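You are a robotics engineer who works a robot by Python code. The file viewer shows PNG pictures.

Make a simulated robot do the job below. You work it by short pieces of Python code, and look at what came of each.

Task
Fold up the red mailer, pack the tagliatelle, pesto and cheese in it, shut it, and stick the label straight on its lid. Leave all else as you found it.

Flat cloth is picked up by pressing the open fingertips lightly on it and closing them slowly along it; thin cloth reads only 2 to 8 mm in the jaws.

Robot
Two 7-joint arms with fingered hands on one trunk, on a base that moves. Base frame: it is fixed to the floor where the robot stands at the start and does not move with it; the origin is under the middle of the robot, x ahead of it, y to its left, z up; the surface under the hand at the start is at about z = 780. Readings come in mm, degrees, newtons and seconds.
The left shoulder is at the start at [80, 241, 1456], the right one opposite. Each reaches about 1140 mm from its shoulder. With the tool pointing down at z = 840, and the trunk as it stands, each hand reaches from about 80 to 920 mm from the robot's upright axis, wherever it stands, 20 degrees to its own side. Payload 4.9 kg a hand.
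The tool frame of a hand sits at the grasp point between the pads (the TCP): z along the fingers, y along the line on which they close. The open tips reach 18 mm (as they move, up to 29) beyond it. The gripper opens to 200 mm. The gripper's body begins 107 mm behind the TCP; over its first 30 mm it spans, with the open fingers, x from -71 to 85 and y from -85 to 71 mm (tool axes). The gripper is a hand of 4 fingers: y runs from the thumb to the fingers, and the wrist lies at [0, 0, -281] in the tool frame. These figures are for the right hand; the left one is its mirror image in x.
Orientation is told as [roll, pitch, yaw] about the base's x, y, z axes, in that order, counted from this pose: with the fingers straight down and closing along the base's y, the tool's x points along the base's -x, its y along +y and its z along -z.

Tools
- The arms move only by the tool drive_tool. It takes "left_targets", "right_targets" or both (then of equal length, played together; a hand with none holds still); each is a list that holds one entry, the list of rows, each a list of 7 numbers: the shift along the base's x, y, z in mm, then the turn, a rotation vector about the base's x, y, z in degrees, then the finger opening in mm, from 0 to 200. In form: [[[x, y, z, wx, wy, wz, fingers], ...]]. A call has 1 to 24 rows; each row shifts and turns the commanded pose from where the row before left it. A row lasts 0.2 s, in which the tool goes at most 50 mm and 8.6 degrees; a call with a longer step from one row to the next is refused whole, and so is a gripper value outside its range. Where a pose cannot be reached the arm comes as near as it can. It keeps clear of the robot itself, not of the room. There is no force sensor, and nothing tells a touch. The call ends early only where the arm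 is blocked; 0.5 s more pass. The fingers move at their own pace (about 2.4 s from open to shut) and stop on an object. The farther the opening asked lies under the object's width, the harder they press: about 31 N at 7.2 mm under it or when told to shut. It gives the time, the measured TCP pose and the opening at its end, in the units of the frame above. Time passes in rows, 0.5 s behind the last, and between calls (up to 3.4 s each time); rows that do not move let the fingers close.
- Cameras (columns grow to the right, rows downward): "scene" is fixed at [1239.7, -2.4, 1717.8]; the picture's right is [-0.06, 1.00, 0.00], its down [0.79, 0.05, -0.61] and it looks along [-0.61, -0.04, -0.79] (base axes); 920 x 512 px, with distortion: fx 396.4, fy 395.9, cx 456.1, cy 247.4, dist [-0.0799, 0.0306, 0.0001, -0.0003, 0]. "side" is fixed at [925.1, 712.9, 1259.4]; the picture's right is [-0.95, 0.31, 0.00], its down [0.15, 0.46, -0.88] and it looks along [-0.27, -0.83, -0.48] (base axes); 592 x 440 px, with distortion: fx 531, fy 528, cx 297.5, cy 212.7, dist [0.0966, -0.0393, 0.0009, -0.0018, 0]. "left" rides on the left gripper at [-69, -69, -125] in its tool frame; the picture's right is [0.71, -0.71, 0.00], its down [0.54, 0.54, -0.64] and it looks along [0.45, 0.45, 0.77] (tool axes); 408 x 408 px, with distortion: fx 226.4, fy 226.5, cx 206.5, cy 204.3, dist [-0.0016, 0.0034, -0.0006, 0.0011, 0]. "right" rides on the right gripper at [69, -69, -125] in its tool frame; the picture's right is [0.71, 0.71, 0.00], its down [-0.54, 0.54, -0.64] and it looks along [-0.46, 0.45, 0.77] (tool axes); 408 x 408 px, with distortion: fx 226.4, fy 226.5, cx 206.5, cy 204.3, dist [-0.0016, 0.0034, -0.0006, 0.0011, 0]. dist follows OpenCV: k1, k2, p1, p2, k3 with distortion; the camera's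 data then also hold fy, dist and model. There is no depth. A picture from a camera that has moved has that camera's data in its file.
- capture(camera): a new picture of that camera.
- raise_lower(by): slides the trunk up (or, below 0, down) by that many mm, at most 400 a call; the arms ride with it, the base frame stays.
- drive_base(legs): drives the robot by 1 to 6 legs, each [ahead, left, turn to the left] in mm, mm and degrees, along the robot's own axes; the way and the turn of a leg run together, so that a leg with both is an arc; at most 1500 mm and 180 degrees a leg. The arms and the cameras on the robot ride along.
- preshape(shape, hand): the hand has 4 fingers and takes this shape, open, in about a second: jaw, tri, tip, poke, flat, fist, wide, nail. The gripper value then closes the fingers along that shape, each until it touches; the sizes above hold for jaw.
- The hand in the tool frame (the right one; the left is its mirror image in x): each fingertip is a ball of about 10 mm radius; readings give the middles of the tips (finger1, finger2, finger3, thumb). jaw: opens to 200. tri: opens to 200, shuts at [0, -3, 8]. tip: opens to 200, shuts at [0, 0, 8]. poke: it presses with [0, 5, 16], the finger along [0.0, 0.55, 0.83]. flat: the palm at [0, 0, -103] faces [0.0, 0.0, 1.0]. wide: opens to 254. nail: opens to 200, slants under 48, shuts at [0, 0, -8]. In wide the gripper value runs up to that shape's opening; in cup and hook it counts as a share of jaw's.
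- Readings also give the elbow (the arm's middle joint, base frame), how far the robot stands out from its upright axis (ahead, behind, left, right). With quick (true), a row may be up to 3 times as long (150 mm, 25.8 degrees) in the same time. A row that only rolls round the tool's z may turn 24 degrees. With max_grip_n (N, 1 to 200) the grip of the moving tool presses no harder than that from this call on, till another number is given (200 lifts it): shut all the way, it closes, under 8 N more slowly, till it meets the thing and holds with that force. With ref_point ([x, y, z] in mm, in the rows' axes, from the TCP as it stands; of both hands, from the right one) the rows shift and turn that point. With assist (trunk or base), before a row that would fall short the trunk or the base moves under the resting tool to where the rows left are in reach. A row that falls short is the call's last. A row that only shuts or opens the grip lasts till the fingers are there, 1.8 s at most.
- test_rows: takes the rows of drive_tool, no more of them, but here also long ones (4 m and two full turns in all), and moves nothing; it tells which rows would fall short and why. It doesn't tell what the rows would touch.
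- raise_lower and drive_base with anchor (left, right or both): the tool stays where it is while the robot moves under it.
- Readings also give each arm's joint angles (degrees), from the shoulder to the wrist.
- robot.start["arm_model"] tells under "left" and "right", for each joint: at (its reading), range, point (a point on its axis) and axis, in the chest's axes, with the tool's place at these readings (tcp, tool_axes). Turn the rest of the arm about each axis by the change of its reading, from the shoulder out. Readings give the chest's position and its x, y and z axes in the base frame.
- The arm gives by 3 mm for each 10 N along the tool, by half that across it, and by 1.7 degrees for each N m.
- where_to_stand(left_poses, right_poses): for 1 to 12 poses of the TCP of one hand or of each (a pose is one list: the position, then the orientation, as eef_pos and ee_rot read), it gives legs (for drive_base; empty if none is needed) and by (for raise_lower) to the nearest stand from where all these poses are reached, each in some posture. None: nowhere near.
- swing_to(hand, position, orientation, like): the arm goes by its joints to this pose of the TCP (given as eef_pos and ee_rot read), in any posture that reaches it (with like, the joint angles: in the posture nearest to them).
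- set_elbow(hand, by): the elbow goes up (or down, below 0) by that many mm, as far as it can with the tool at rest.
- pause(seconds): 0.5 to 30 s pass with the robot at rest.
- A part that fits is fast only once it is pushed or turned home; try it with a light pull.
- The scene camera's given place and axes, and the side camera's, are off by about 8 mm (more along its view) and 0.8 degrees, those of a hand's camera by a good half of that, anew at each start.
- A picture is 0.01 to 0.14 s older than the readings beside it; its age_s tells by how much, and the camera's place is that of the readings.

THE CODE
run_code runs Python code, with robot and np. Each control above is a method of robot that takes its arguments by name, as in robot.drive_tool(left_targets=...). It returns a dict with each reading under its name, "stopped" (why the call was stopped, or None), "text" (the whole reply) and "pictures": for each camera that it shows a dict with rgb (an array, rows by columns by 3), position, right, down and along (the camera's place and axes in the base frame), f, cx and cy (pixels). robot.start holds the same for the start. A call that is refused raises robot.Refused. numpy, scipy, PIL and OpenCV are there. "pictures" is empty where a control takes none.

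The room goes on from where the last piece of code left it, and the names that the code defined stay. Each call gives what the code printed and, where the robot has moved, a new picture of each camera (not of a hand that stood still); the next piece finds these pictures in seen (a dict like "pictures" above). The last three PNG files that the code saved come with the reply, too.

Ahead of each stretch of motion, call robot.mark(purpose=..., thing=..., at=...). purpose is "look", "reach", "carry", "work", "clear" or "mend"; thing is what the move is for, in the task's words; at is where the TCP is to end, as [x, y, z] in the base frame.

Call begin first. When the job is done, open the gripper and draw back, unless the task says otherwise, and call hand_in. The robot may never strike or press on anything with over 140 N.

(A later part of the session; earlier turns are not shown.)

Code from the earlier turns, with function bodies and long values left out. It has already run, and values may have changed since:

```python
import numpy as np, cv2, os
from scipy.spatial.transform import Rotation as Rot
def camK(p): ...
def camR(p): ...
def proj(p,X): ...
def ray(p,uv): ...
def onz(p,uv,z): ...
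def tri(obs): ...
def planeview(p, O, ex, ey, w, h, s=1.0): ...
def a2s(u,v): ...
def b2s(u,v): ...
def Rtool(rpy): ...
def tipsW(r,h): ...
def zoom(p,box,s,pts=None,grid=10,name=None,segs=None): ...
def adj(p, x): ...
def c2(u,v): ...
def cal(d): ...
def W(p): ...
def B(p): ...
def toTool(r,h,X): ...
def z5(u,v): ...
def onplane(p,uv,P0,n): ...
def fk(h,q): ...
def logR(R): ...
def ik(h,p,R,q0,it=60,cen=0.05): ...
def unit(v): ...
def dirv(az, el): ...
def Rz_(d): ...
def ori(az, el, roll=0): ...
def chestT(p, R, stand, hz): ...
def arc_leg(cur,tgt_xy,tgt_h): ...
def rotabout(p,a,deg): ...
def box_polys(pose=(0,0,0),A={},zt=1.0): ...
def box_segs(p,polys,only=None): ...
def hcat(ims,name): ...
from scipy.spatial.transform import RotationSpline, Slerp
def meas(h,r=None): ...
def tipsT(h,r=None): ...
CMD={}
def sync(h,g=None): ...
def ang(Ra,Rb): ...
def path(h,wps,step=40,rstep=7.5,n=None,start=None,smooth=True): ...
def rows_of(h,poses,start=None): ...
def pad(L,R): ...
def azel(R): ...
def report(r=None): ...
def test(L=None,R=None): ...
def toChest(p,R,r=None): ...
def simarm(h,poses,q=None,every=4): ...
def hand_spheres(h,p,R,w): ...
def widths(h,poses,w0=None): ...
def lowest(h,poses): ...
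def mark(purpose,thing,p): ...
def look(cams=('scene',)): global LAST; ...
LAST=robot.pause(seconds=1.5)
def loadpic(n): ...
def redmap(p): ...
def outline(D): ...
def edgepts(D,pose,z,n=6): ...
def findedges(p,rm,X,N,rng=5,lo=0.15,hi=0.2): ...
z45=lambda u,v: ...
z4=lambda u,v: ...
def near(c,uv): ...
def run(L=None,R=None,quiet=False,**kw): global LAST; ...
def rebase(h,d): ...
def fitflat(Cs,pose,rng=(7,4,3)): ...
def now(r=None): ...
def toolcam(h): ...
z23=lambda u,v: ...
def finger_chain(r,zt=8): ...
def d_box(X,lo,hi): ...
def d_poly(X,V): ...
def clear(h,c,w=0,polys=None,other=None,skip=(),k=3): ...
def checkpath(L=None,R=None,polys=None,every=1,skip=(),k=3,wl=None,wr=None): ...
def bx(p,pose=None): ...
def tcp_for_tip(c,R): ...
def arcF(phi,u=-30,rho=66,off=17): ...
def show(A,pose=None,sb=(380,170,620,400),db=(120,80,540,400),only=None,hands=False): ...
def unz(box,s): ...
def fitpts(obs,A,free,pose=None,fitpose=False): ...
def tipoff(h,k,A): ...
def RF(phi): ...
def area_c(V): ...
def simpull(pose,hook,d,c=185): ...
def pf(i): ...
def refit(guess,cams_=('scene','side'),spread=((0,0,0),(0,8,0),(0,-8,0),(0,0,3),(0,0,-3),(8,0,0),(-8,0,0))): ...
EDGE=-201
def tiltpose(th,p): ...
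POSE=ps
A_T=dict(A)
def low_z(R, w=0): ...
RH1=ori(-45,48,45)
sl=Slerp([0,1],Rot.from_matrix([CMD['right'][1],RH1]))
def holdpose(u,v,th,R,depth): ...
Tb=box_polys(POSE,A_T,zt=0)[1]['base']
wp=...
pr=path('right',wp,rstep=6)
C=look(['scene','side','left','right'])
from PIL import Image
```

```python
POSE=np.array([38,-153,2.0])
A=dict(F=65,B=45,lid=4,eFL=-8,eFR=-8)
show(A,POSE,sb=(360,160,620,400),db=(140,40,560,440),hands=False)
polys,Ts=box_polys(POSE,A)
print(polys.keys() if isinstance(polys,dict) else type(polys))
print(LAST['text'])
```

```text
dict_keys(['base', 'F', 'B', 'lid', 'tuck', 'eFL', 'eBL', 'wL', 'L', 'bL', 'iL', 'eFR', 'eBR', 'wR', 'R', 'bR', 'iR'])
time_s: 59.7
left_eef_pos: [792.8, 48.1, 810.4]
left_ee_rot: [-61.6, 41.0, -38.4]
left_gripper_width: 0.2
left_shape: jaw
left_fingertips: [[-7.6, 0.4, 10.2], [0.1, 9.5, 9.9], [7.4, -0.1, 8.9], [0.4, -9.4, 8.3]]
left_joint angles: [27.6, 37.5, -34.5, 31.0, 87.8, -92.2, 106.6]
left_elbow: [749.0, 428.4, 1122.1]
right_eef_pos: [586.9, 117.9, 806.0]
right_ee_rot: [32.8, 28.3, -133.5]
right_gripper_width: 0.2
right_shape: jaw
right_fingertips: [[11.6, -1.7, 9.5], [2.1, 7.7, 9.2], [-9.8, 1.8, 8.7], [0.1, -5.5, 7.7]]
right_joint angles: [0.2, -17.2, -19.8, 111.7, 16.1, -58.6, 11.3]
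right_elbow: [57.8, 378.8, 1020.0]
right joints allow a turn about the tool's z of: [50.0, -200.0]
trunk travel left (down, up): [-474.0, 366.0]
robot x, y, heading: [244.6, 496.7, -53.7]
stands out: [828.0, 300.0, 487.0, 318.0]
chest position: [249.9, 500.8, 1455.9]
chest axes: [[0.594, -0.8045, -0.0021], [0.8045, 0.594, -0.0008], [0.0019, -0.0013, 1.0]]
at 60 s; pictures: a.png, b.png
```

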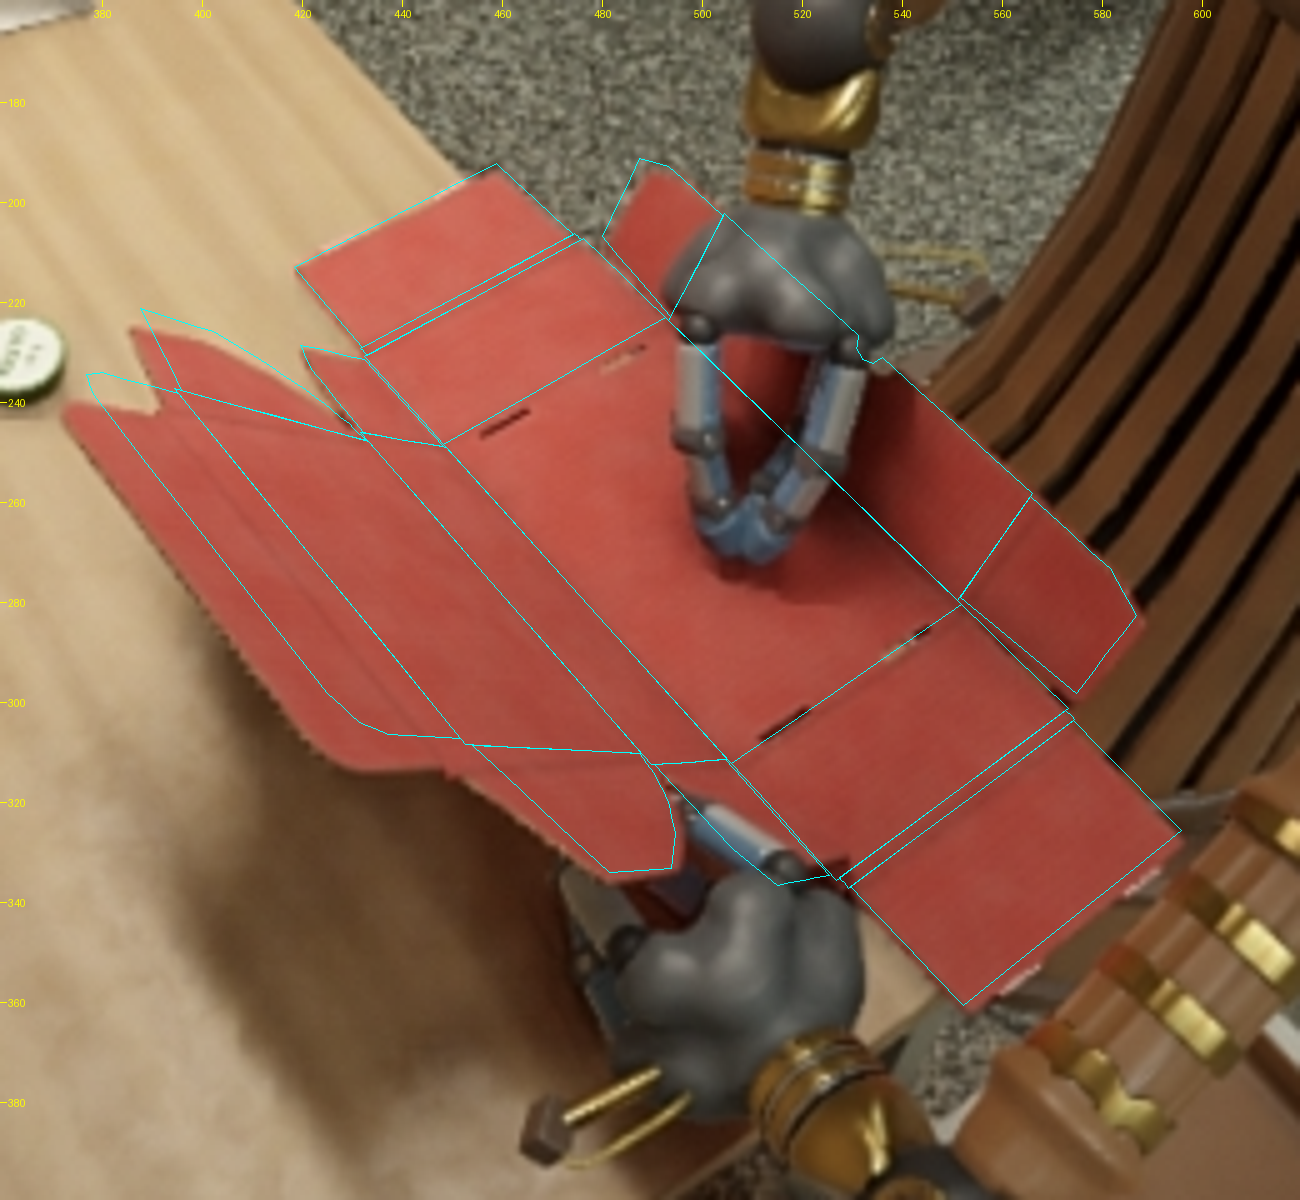

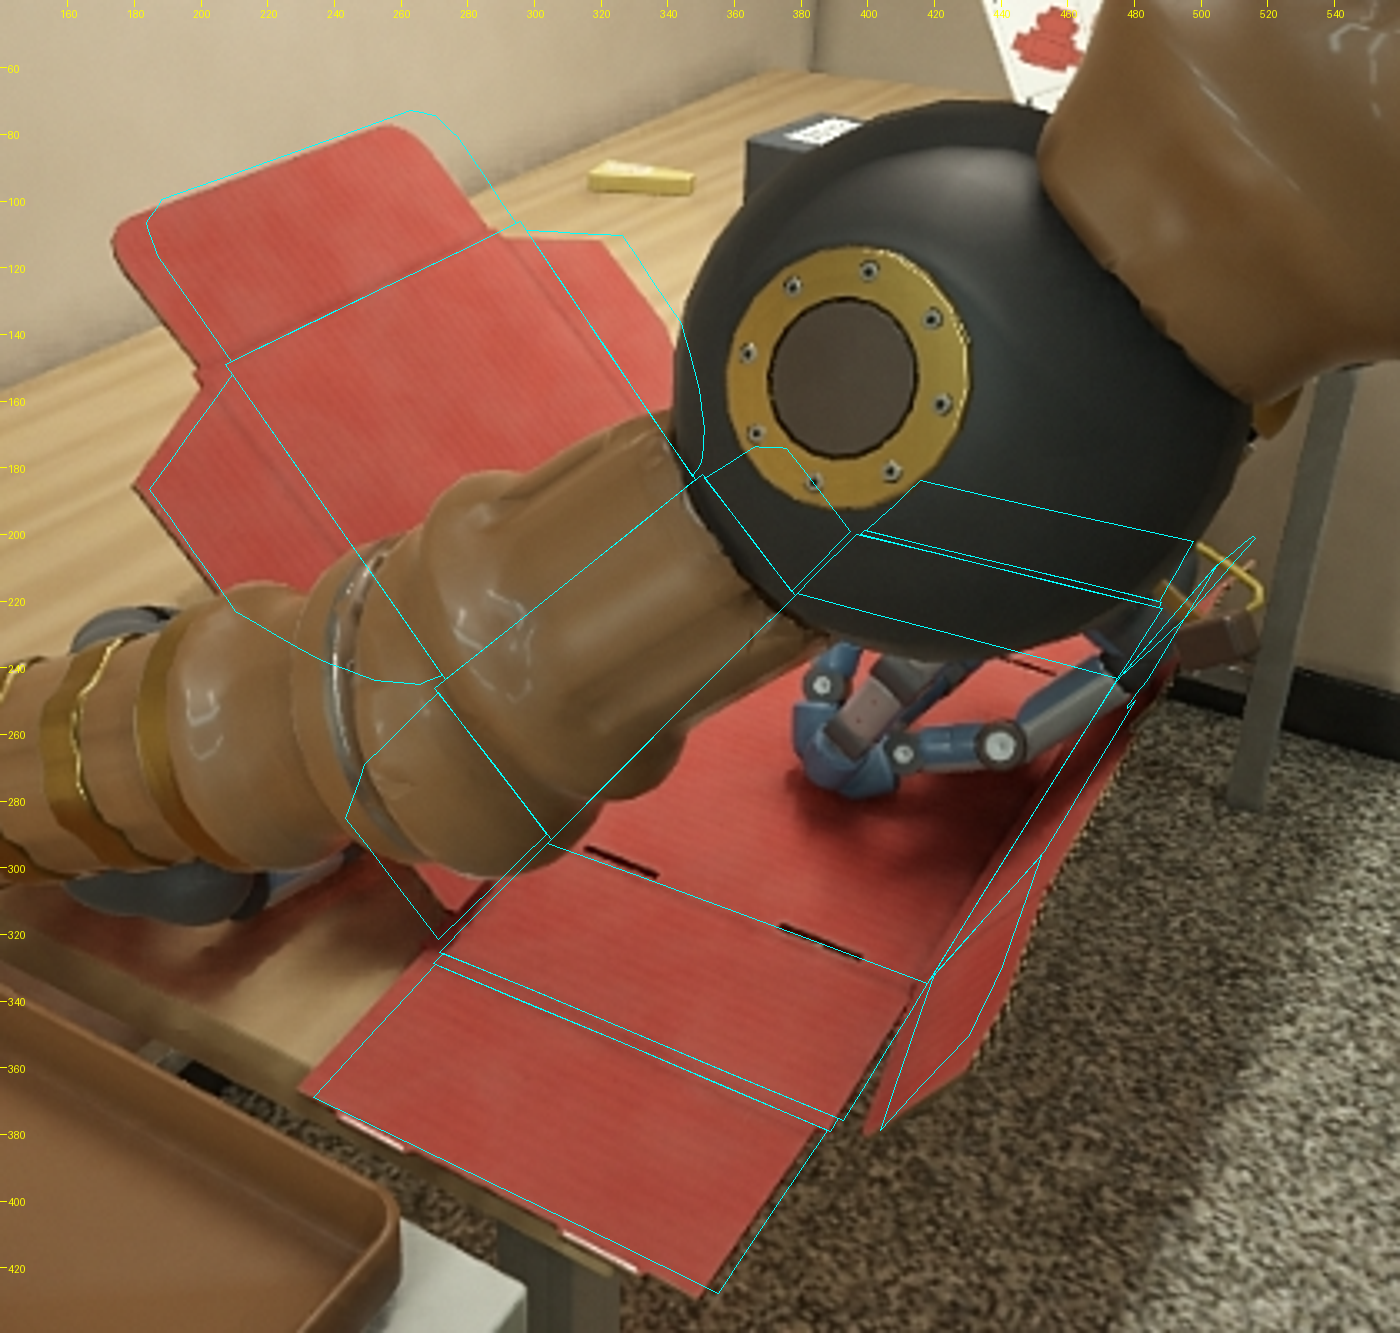

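```python
ua=unz((360,160,620,400),5); ub=unz((140,40,560,440),1400/420)
print(ua(100,100), ub(100,100))
obs=[('scene','base',(126,45.5),ua(505,423)),('scene','base',(126,-45.5),ua(623,358)),('scene','base',(-126,45.5),ua(784,724)),('scene','base',(-126,-45.5),ua(907,643)),
('side','base',(-126,45.5),ub(621,861)),('side','base',(-126,-45.5),ub(820,940)),
('scene','iL',(-303.5,83),ua(968,1010)),('scene','iL',(-303.5,-83),ua(1184,843)),('scene','iR',(303.5,83),ua(295,268)),('scene','iR',(303.5,-83),ua(497,167)),
('side','iL',(-303.5,83),ub(298,1087)),('side','iL',(-303.5,-83),ub(698,1297)),
('scene','lid',(-121,337.5),ua(446,772)),('side','lid',(-121,337.5),ub(195,372)),('side','lid',(121,337.5),ub(497,233)),('scene','lid',(121,337.5),ua(158,410)),
]
try:
    r=fitpts(obs,A,['B','lid'],POSE,True); print(r)
except Exception as e:
    import traceback; traceback.print_exc()
```

```text
(379.6, 179.6) (169.65, 69.65)
{'B': 45.1, 'lid': 0.0} [  34.2 -149.     1.6] [-0.4  0.5 -0.3  0.1 -1.2  0.3 -1.2 -0.2  0.3  1.4 -0.  -0.1 -2.6  2.1
 -0.4 -0.4 -0.8  1.   0.8  0.  -2.9  1.9  1.   0.1 -0.6  0.   1.8  1.2
  1.1  0.1 -0.1  0.2]
({'F': 65, 'B': np.float64(45.1), 'lid': np.float64(0.0), 'eFL': -8, 'eFR': -8}, array([  34.24997214, -148.98946983,    1.58280822]))
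at 60 s; pictures: none, as the robot has not moved
```

```python
POSE=np.array([34.2,-149.0,1.6])
np.set_printoptions(precision=1,suppress=True,linewidth=160)
polys0,_=box_polys((0,0,0),{})
for k in ['eFL','eBL','wL','L','iL','tuck','F']: print(k, polys0[k][:,:2].round(1).tolist())
S=hand_spheres('left',np.zeros(3),np.eye(3),0); print(type(S), len(S)); print(S if len(S)<4 else S[:3])
print(clear('left',CMD['left'][:2],0,box_polys(POSE,A)[0]))
print(finger_chain(10), finger_chain(110), finger_chain(137,-9))
print(robot.start['arm_model']['left'])
```

```text
eFL [[-129.0, -89.0], [-211.9, -89.5], [-211.9, -151.0], [-187.0, -163.0], [-129.0, -167.0]]
eBL [[-129.0, 89.0], [-211.9, 89.5], [-211.9, 151.0], [-187.0, 163.0], [-129.0, 167.0]]
wL [[-121.0, 172.0], [-135.0, 175.0], [-155.0, 188.0], [-175.0, 210.0], [-196.0, 245.0], [-196.0, 305.0], [-121.0, 332.0]]
L [[-132.0, -86.0], [-215.5, -86.0], [-215.5, 86.0], [-132.0, 86.0]]
iL [[-222.5, -83.0], [-303.5, -80.5], [-303.5, 80.5], [-222.5, 83.0]]
tuck [[-117.0, 337.5], [-117.0, 392.8], [-111.0, 407.8], [-95.0, 414.8], [95.0, 414.8], [111.0, 407.8], [117.0, 392.8], [117.0, 337.5]]
F [[-129.0, -86.0], [-129.0, -169.0], [-10.0, -169.0], [-7.0, -162.0], [0.0, -159.0], [7.0, -162.0], [10.0, -169.0], [129.0, -169.0], [129.0, -86.0]]
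<class 'numpy.ndarray'> 76
[[ 55.    0.  -93.4  13. ]
 [ 52.    0.  -81.8  13. ]
 [ 49.    0.  -70.2  13. ]]
[('wL', -4), ('eBL', -2), ('B', 3)]
[[  58. -105.]
 [  43.  -47.]
 [  24.  -10.]
 [   9.    9.]] [[  58. -105.]
 [  93.  -54.]
 [ 106.  -14.]
 [ 110.    8.]] [[  58. -105.]
 [  93.  -54.]
 [ 106.  -14.]
 [ 110.    8.]]
{'at': [44.72, 42.39, -65.27, 102.32, 42.68, -115.52, 125.13], 'range': [[-107.0, 107.0], [-66.0, 124.0], [-147.0, 147.0], [2.0, 147.0], [-164.0, 164.0], [-115.0, 115.0], [-172.0, 172.0]], 'point': [[73.4, 240.8, 110.8], [73.8, 240.8, 0.5], [138.5, 304.4, -98.3], [325.0, 435.3, -317.0], [449.1, 382.1, -286.7], [655.4, 236.3, -164.2], [655.9, 236.3, -234.2]], 'axis': [[-0.0042, -0.0001, 1.0], [0.7037, -0.7105, 0.0029], [-0.4822, -0.4745, 0.7365], [-0.1796, -0.7693, -0.6132], [-0.7348, 0.5193, -0.4363], [-0.5754, -0.8179, -0.0043], [-0.0075, -0.0001, 1.0]], 'slides': [False, False, False, False, False, False, False], 'tcp': [657.5, 236.3, -444.9], 'tool_axes': [[-1.0, 0.0, -0.0075], [0.0, 1.0, 0.0001], [0.0075, 0.0001, -1.0]]}
at 60 s; pictures: none, as the robot has not moved
```

```python
def arcB(th,u,rho,off):
    t=np.radians(th); return bx(np.array([u,86+rho*np.cos(t)+off*np.sin(t),1+rho*np.sin(t)-off*np.cos(t)]))
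spec=[(62,-118,93,33,100,22),(80,-110,94,27,105,25),(100,-104,90,22,109,29),(120,-100,80,18,111,34),(137,-98,73,17,111,39)]
wps=[]
for th,u,rho,off,az,el in spec:
    R=ori(az,el,135); wps.append((tcp_for_tip(arcB(th,u,rho,off),R),R,0,16))
for (th,*_),w in zip(spec,wps):
    lid=min(0,(107-th)*1.0) if th>121 else 0
    pl=box_polys(POSE,dict(F=65,B=th,lid=lid))[0]
    print(th,w[0],clear('left',w[:2],0,pl,other=None,k=5), clear('right',CMD['right'][:2],0,pl,k=4))
Lp=path('left',wps)
print(len(Lp)); print(simarm('left',Lp,every=2))
print(test(Lp))
print(checkpath(L=Lp,every=2))
```

```text
62 [-96.4   7.9  71. ] [('wL', -11), ('lid', 2), ('eBL', 7), ('B', 12), ('table', 47)] [('F', -9), ('base', -4), ('table', -2), ('eFR', 43)]
80 [-87.2 -21.1  92.7] [('wL', -14), ('lid', -3), ('eBL', 6), ('B', 8), ('table', 70)] [('F', -9), ('base', -4), ('table', -2), ('eFR', 43)]
100 [-79.8 -57.3  97.8] [('lid', 0), ('wL', 1), ('B', 2), ('eBL', 2), ('L', 74)] [('F', -9), ('base', -4), ('table', -2), ('eFR', 43)]
120 [-74.4 -87.6  84.3] [('eBL', -2), ('B', -2), ('wL', 1), ('lid', 1), ('base', 62)] [('F', -9), ('base', -4), ('table', -2), ('lid', 13)]
137 [ -71.5 -105.    68.9] [('B', -1), ('eBL', -1), ('lid', 1), ('wL', 2), ('base', 46)] [('F', -9), ('base', -4), ('table', -2), ('lid', 4)]
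11
  left 1 [ 35.  39. -52.  40.  98. -91. 113.] 0 0 elbow [-333. -322.  343.]
  left 3 [ 43.  40. -67.  51. 104. -88. 118.] 0 0 elbow [-365. -337.  347.]
  left 5 [ 49.  42. -78.  61. 106. -86. 121.] 0 0 elbow [-394. -352.  351.]
  left 7 [ 54.  44. -86.  69. 105. -83. 125.] 0 0 elbow [-417. -368.  354.]
  left 9 [ 58.  44. -92.  76. 100. -80. 128.] 0 0 elbow [-431. -385.  353.]
  left 10 [ 60.  44. -95.  80.  97. -78. 131.] 0 0 elbow [-436. -395.  351.]
[ 60.4  43.7 -94.8  79.6  96.6 -78.1 130.8]
11 rows: every row is in reach
left fingertips at the last pose, as now bent (base frame): [[690.0, 119.0, 837.0], [686.0, 130.0, 836.0], [679.0, 127.0, 846.0], [682.0, 115.0, 847.0]]
None
0 L [-101, 17, 49] [('table', 24), ('tray', 32), ('cart', 49)] | R [13, -163, 19] [('table', -2), ('trunk', 159), ('cart', 289)]
2 L [-95, 5, 75] [('table', 51), ('tray', 59), ('cart', 74)] | R [13, -163, 19] [('table', -2), ('trunk', 159), ('cart', 289)]
4 L [-87, -21, 93] [('table', 70), ('tray', 87), ('cart', 98)] | R [13, -163, 19] [('table', -2), ('trunk', 159), ('cart', 289)]
6 L [-81, -52, 98] [('table', 75), ('tray', 102), ('cart', 113)] | R [13, -163, 19] [('table', -2), ('trunk', 159), ('cart', 289)]
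8 L [-76, -81, 89] [('table', 68), ('hand', 92), ('tray', 109)] | R [13, -163, 19] [('table', -2), ('trunk', 159), ('cart', 289)]
10 L [-72, -105, 69] [('table', 48), ('hand', 65), ('tray', 114)] | R [13, -163, 19] [('table', -2), ('trunk', 159), ('cart', 289)]
None
at 60 s; pictures: scene, side
```

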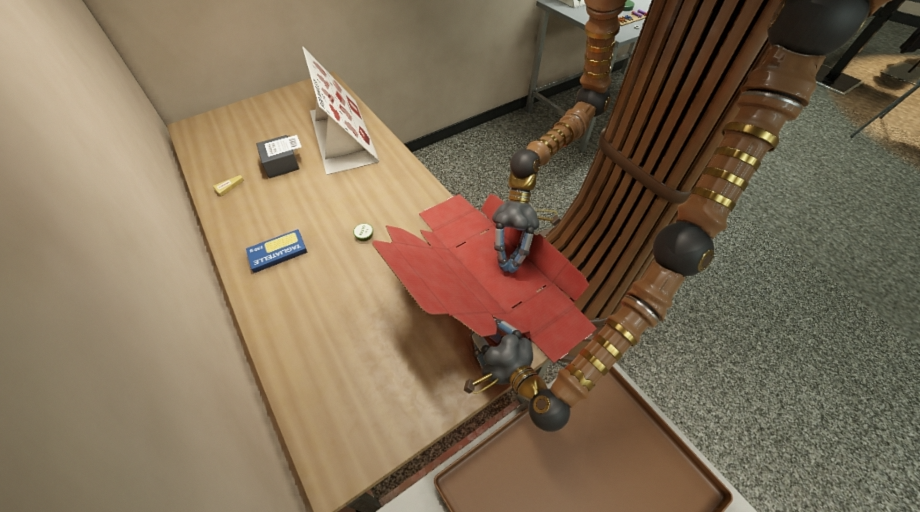

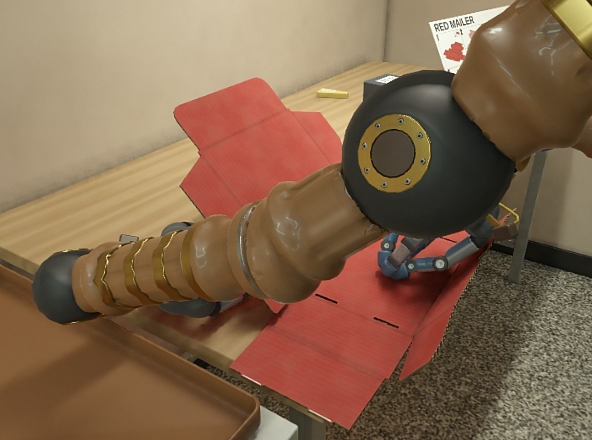

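```python
spec=[(62,-116,93,31,102,22),(80,-106,93,24,110,25),(100,-97,88,19,116,29),(120,-90,79,17,119,34),(136,-88,72,17,119,40)]
wps=[]
for th,u,rho,off,az,el in spec:
    R=ori(az,el,135); wps.append((tcp_for_tip(arcB(th,u,rho,off),R),R,0,16))
for (th,*_),w in zip(spec,wps):
    lid=min(0,(107-th)*1.0) if th>121 else 0
    pl=box_polys(POSE,dict(F=65,B=th,lid=lid))[0]
    print(th,w[0],clear('left',w[:2],0,pl,other=None,k=5))
Lp=path('left',wps[:4])
print(len(Lp)); test(Lp)
mark('work','red mailer: back wall',wps[4][0])
run(Lp)
C=look(['scene','side','left','right'])
A=dict(F=62,B=120,lid=0,eFL=-8,eFR=-8)
show(A,POSE,sb=(380,140,640,380),db=(140,20,560,420))
```

```text
62 [-94.3   6.5  71.9] [('wL', -12), ('lid', 0), ('eBL', 8), ('B', 12), ('table', 48)]
80 [-82.9 -23.4  92.2] [('wL', -13), ('lid', -5), ('eBL', 6), ('B', 7), ('table', 69)]
100 [-72.3 -58.9  95.3] [('lid', -1), ('wL', 1), ('B', 2), ('eBL', 2), ('base', 71)]
120 [-64.  -86.7  82.9] [('B', 0), ('lid', 2), ('eBL', 3), ('wL', 4), ('base', 60)]
136 [ -61.1 -102.1   69. ] [('B', 0), ('lid', 3), ('eBL', 5), ('wL', 6), ('base', 46)]
10
10 rows: every row is in reach
left fingertips at the last pose, as now bent (base frame): [[694.0, 100.0, 851.0], [691.0, 112.0, 850.0], [685.0, 109.0, 861.0], [687.0, 97.0, 862.0]]
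left pos [-62.5 -84.7  83.5] err [1.5 2.  0.6] roterr [ 0.5 -0.1 -0. ] azelroll [118.7  34.1 135.6] w 0.2 q [38.4, 26.8, -47.4, 70.0, 73.1, -106.8, 121.1] elbow [-305. -387.  289.]
   tips [[-56.6, -81.0, 73.9], [-61.9, -92.7, 72.4], [-56.0, -94.2, 82.9], [-49.2, -83.9, 85.2]]
right pos [  13.9 -163.9   22.5] err [ 1.4 -0.7  3.2] roterr [ 0.5 -0.1 -0.3] azelroll [-44.2  47.7  44.4] w 0.2 q [0.1, -17.2, -20.0, 111.2, 15.9, -58.0, 11.2] elbow [ 267. -696.  236.]
   tips [[-0.3, -160.6, 21.8], [8.4, -153.4, 21.1], [17.7, -155.1, 13.3], [9.5, -164.8, 13.9]]
t 62.2 stopped None chest z 1455.0 {"left joints allow a turn about the tool's z of": [290.0, -50.0]}
at 62 s; pictures: scene, left, side, a.png, b.png
```

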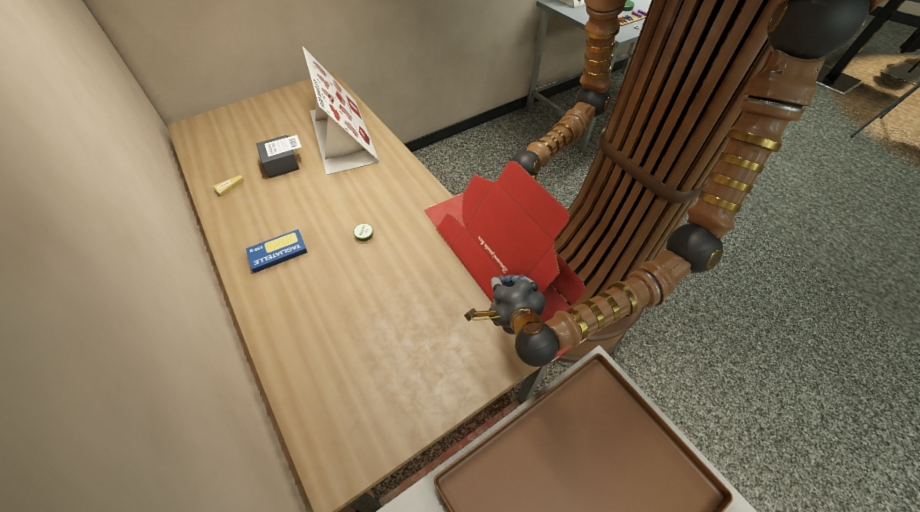

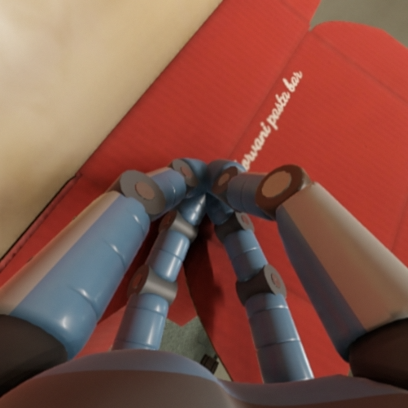

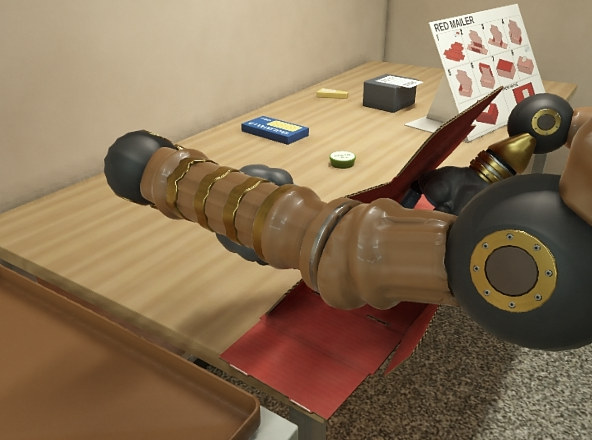

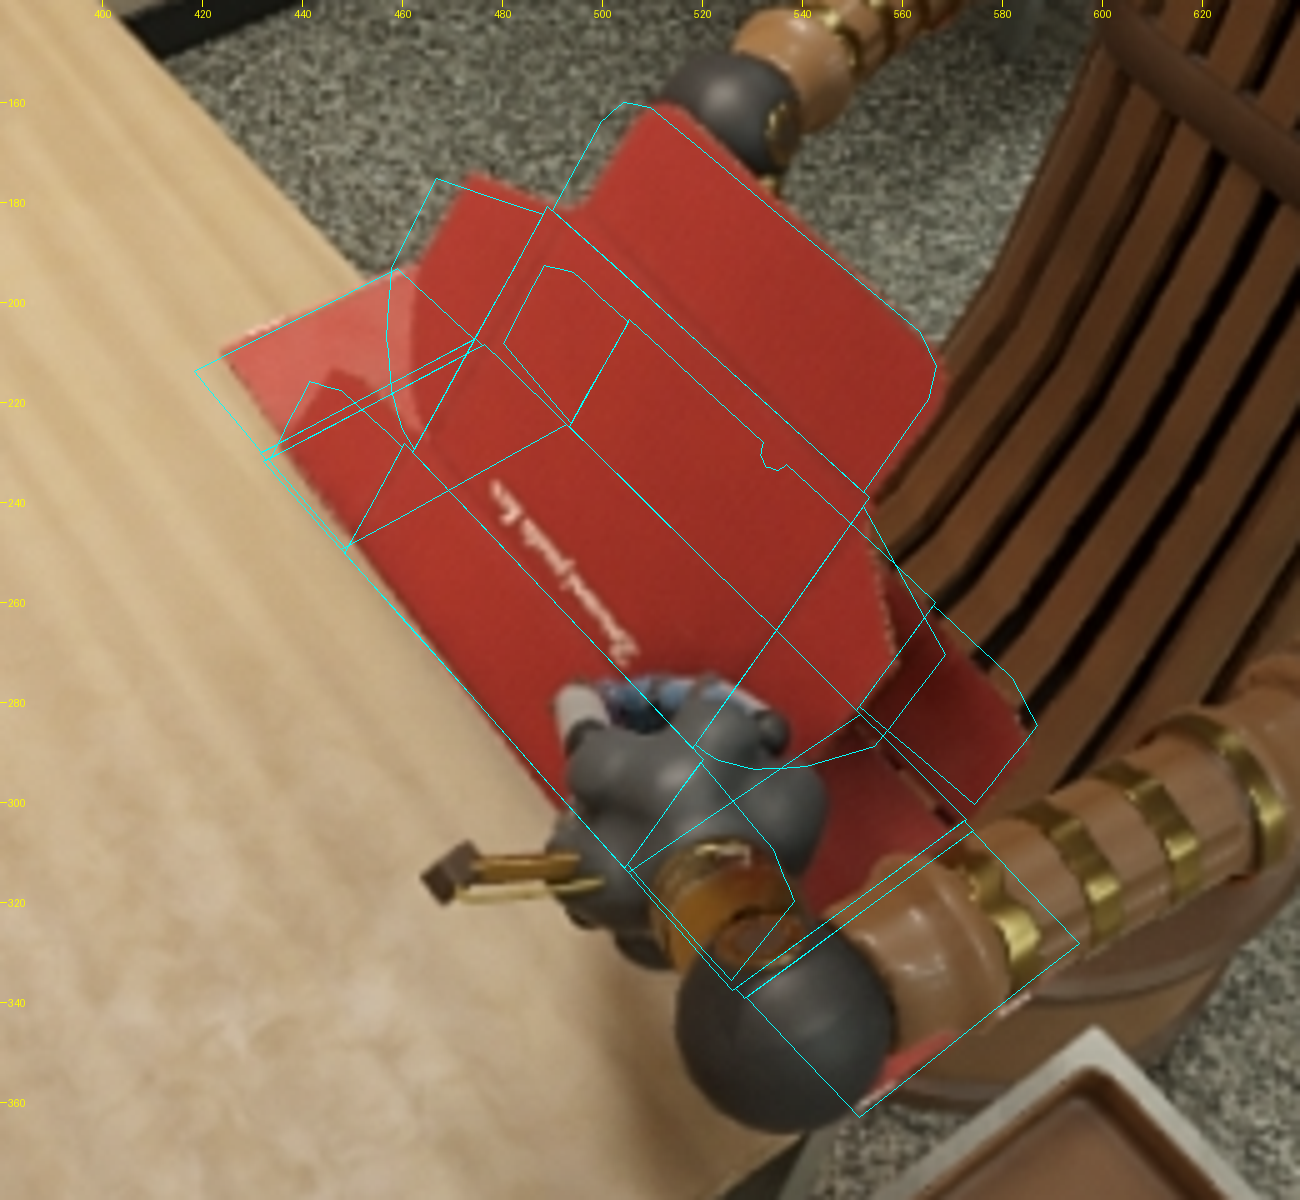

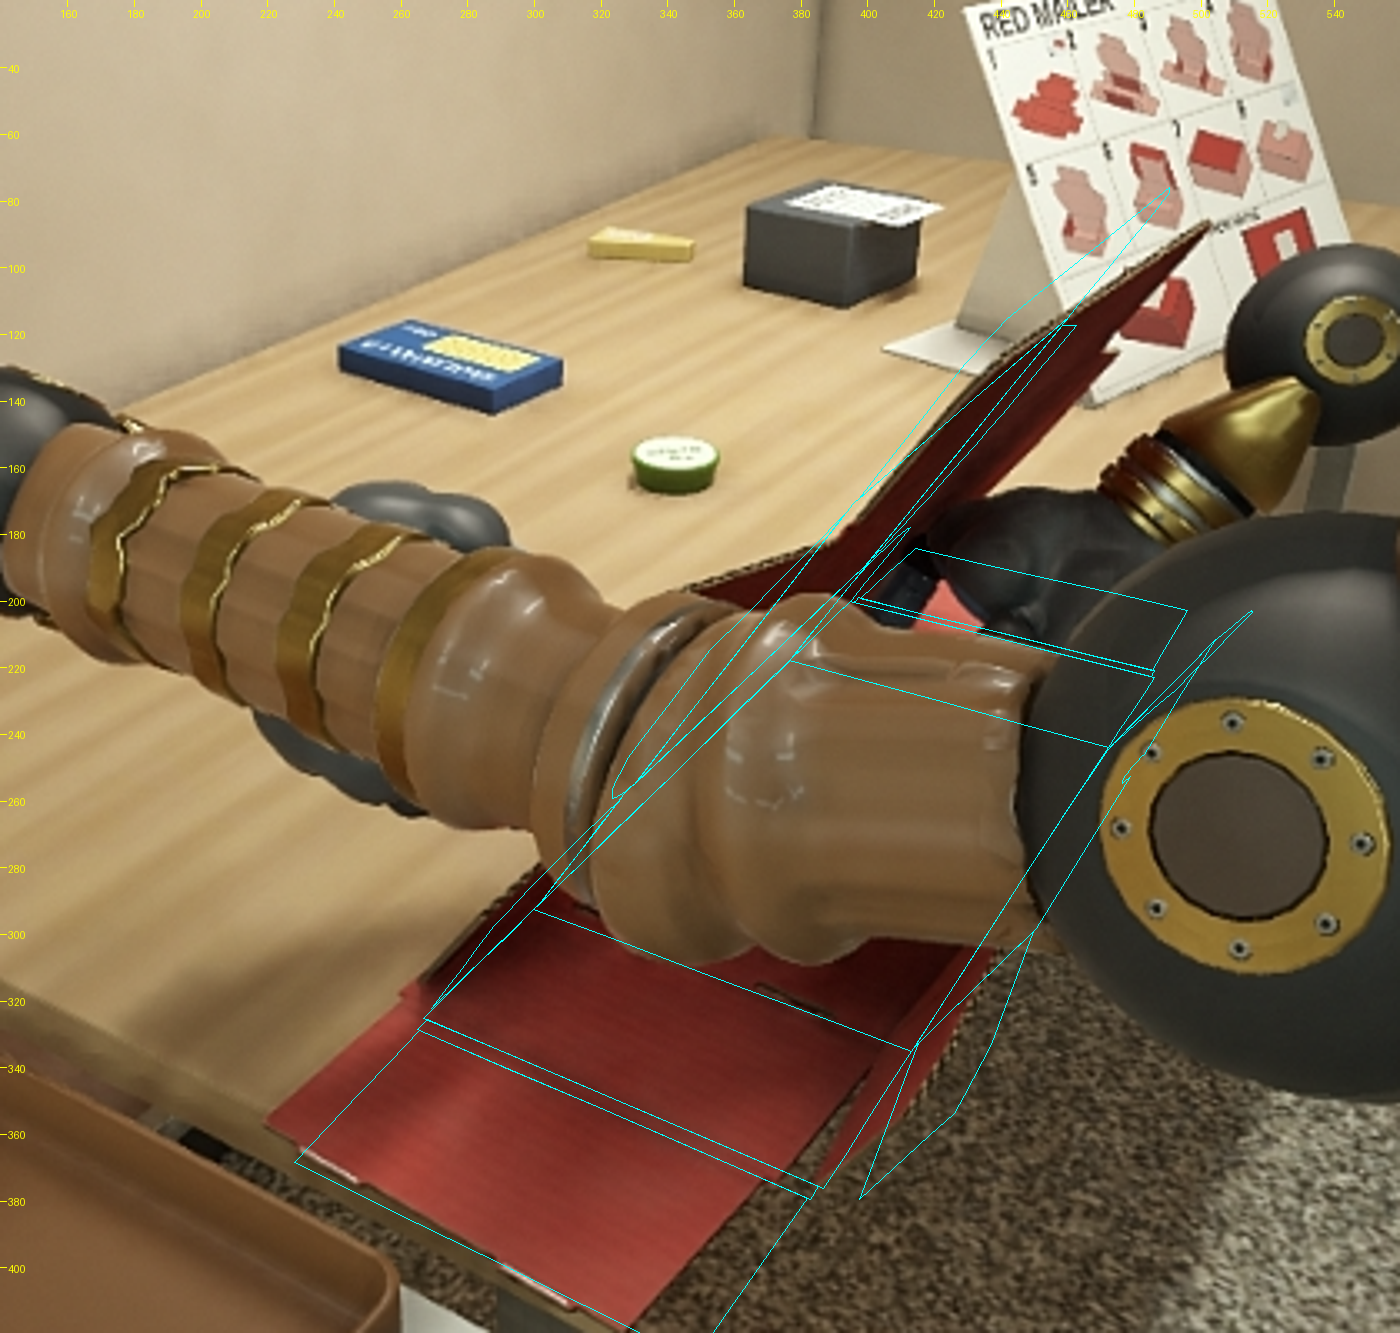

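```python
ua=unz((380,140,640,380),5); ub=unz((140,20,560,420),1400/420)
obs=[('side','base',(-126,-45.5),ub(790,1000)),
('scene','iR',(303.5,81),ua(220,350)),('side','iL',(-303.5,81),ub(266,1122)),('side','iL',(-303.5,-81),ub(625,1331)),('side','L',(-215.5,86),ub(397,992)),
('scene','lid',(121,337.5),ua(572,208)),('scene','wR',(196,305),ua(470,172)),('scene','wL',(-196,305),ua(900,660)),('scene','eBR',(211.9,151),ua(333,370)),
]
A,P_=fitpts(obs,dict(A,wL=25),['B','lid','wL'],POSE,True)
POSE=P_
show(A,POSE,sb=(380,140,640,380),db=(140,20,560,440))
```

```text
{'B': 127.8, 'lid': -6.7, 'wL': -19.2} [  36.6 -146.7   -2.5] [ 1.  -0.8 -1.4  0.3 -2.4  0.1 -0.1  0.7  1.2 -0.4  0.6 -0.6 -0.1  0.3 -0.2  1.3 -0.2 -0.6]
at 62 s; pictures: a.png, b.png
```

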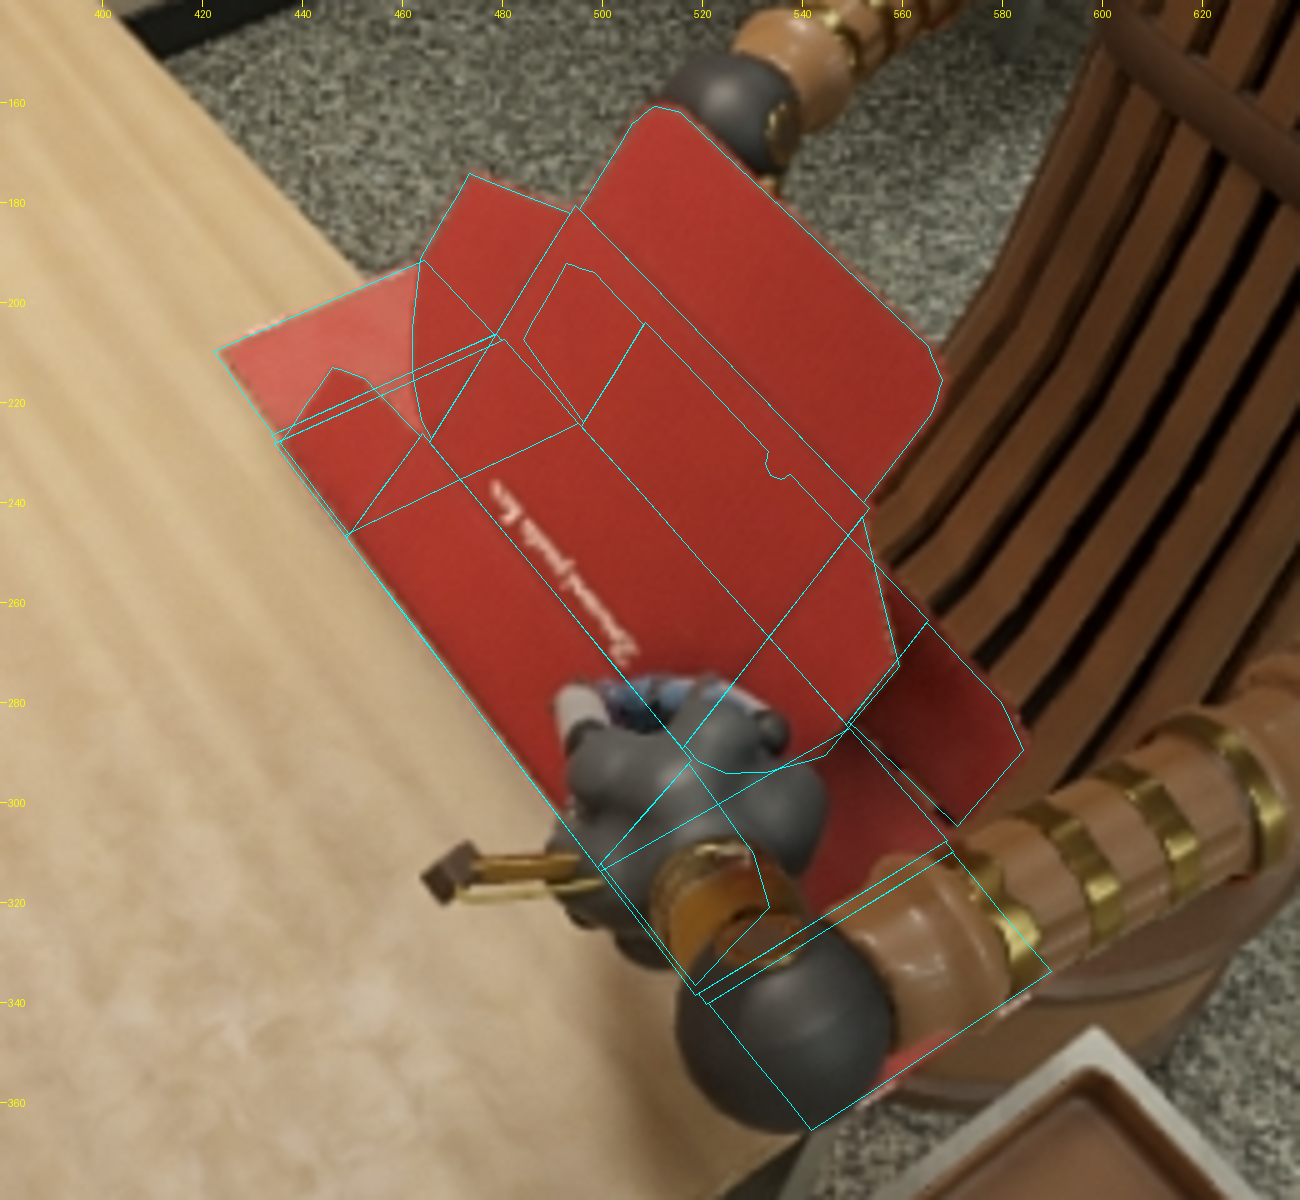

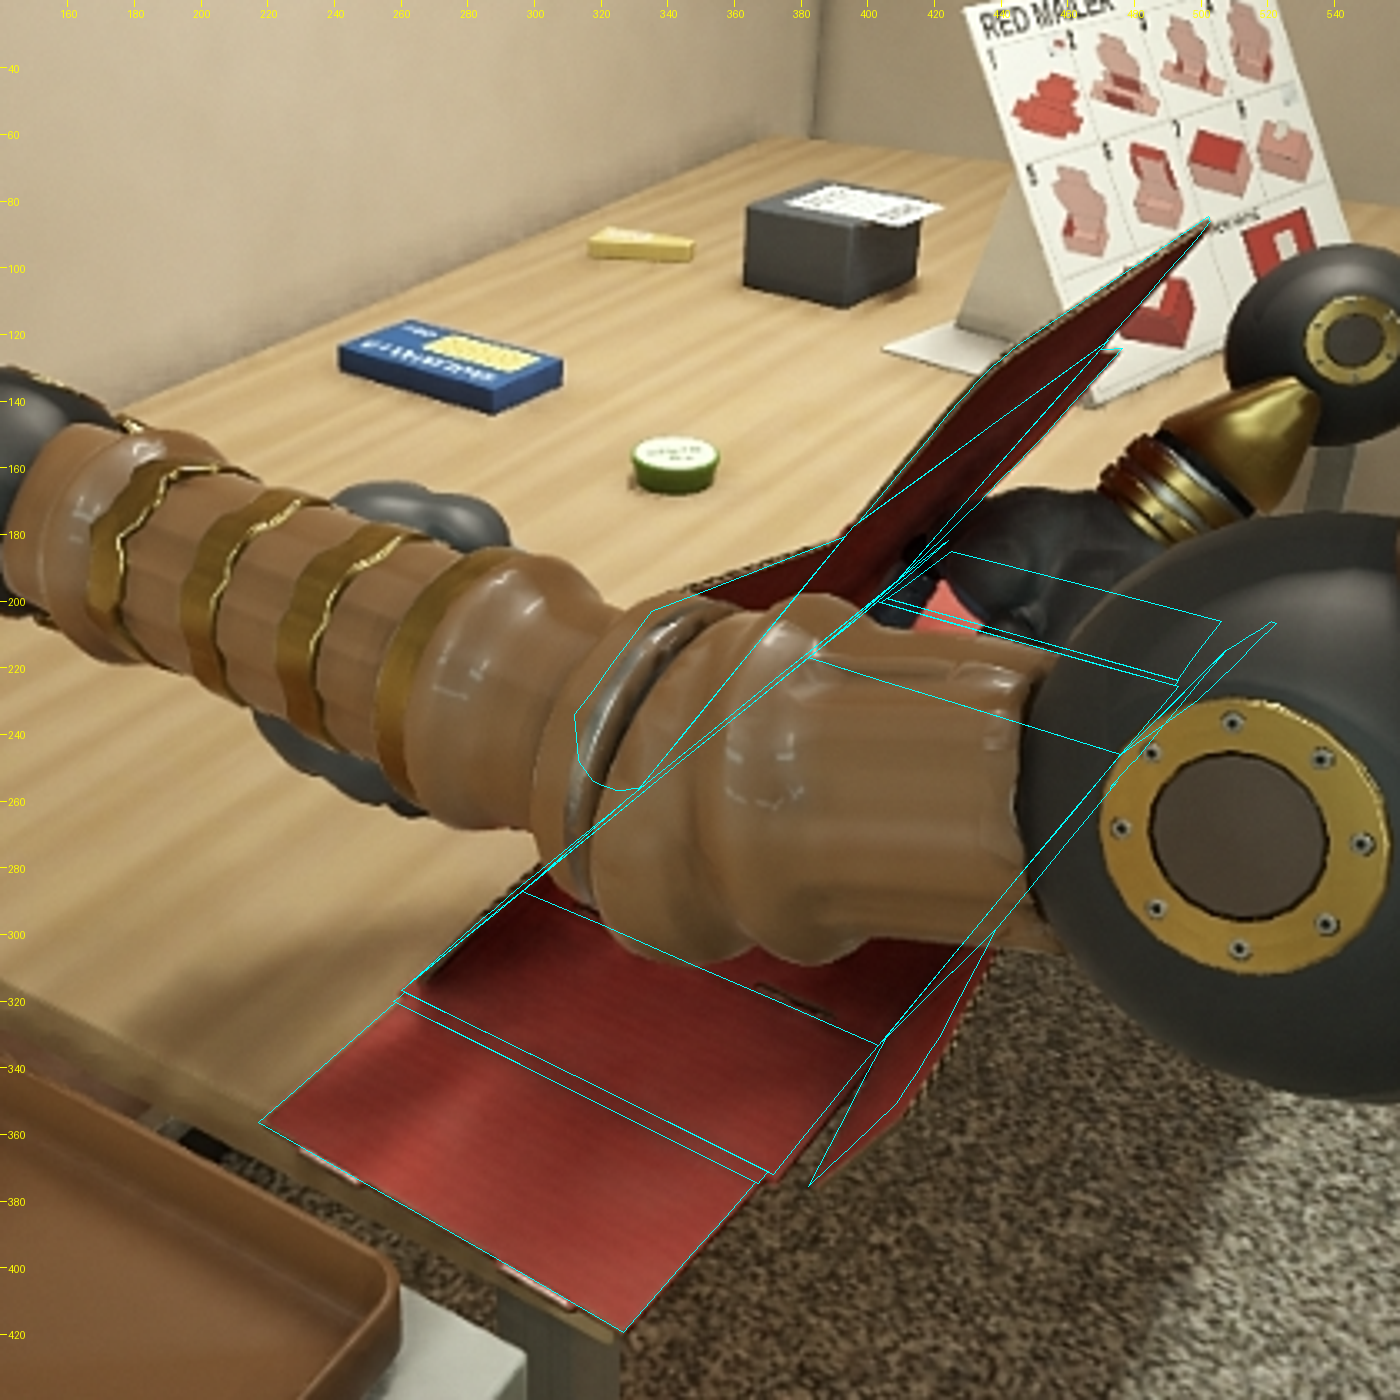

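```python
ims=[]
for wl in (-19,15):
    pl=box_polys(POSE,dict(A,wL=wl))[0]
    ims.append(zoom(C['left'],(100,100,408,408),2.6,segs=box_segs(C['left'],pl,['wL','eBL','B','lid']),grid=50))
    print(wl, clear('left',CMD['left'][:2],0,pl,k=5))
hcat(ims,'a.png')
zoom(C['side'],(300,100,480,260),7,name='b.png')
zoom(C['scene'],(490,210,600,320),10,name='c.png')
```

```text
-19 [('wL', 1), ('B', 2), ('eBL', 2), ('lid', 3), ('base', 60)]
15 [('B', 2), ('eBL', 2), ('lid', 3), ('wL', 4), ('base', 60)]
at 62 s; pictures: a.png, b.png, c.png
```

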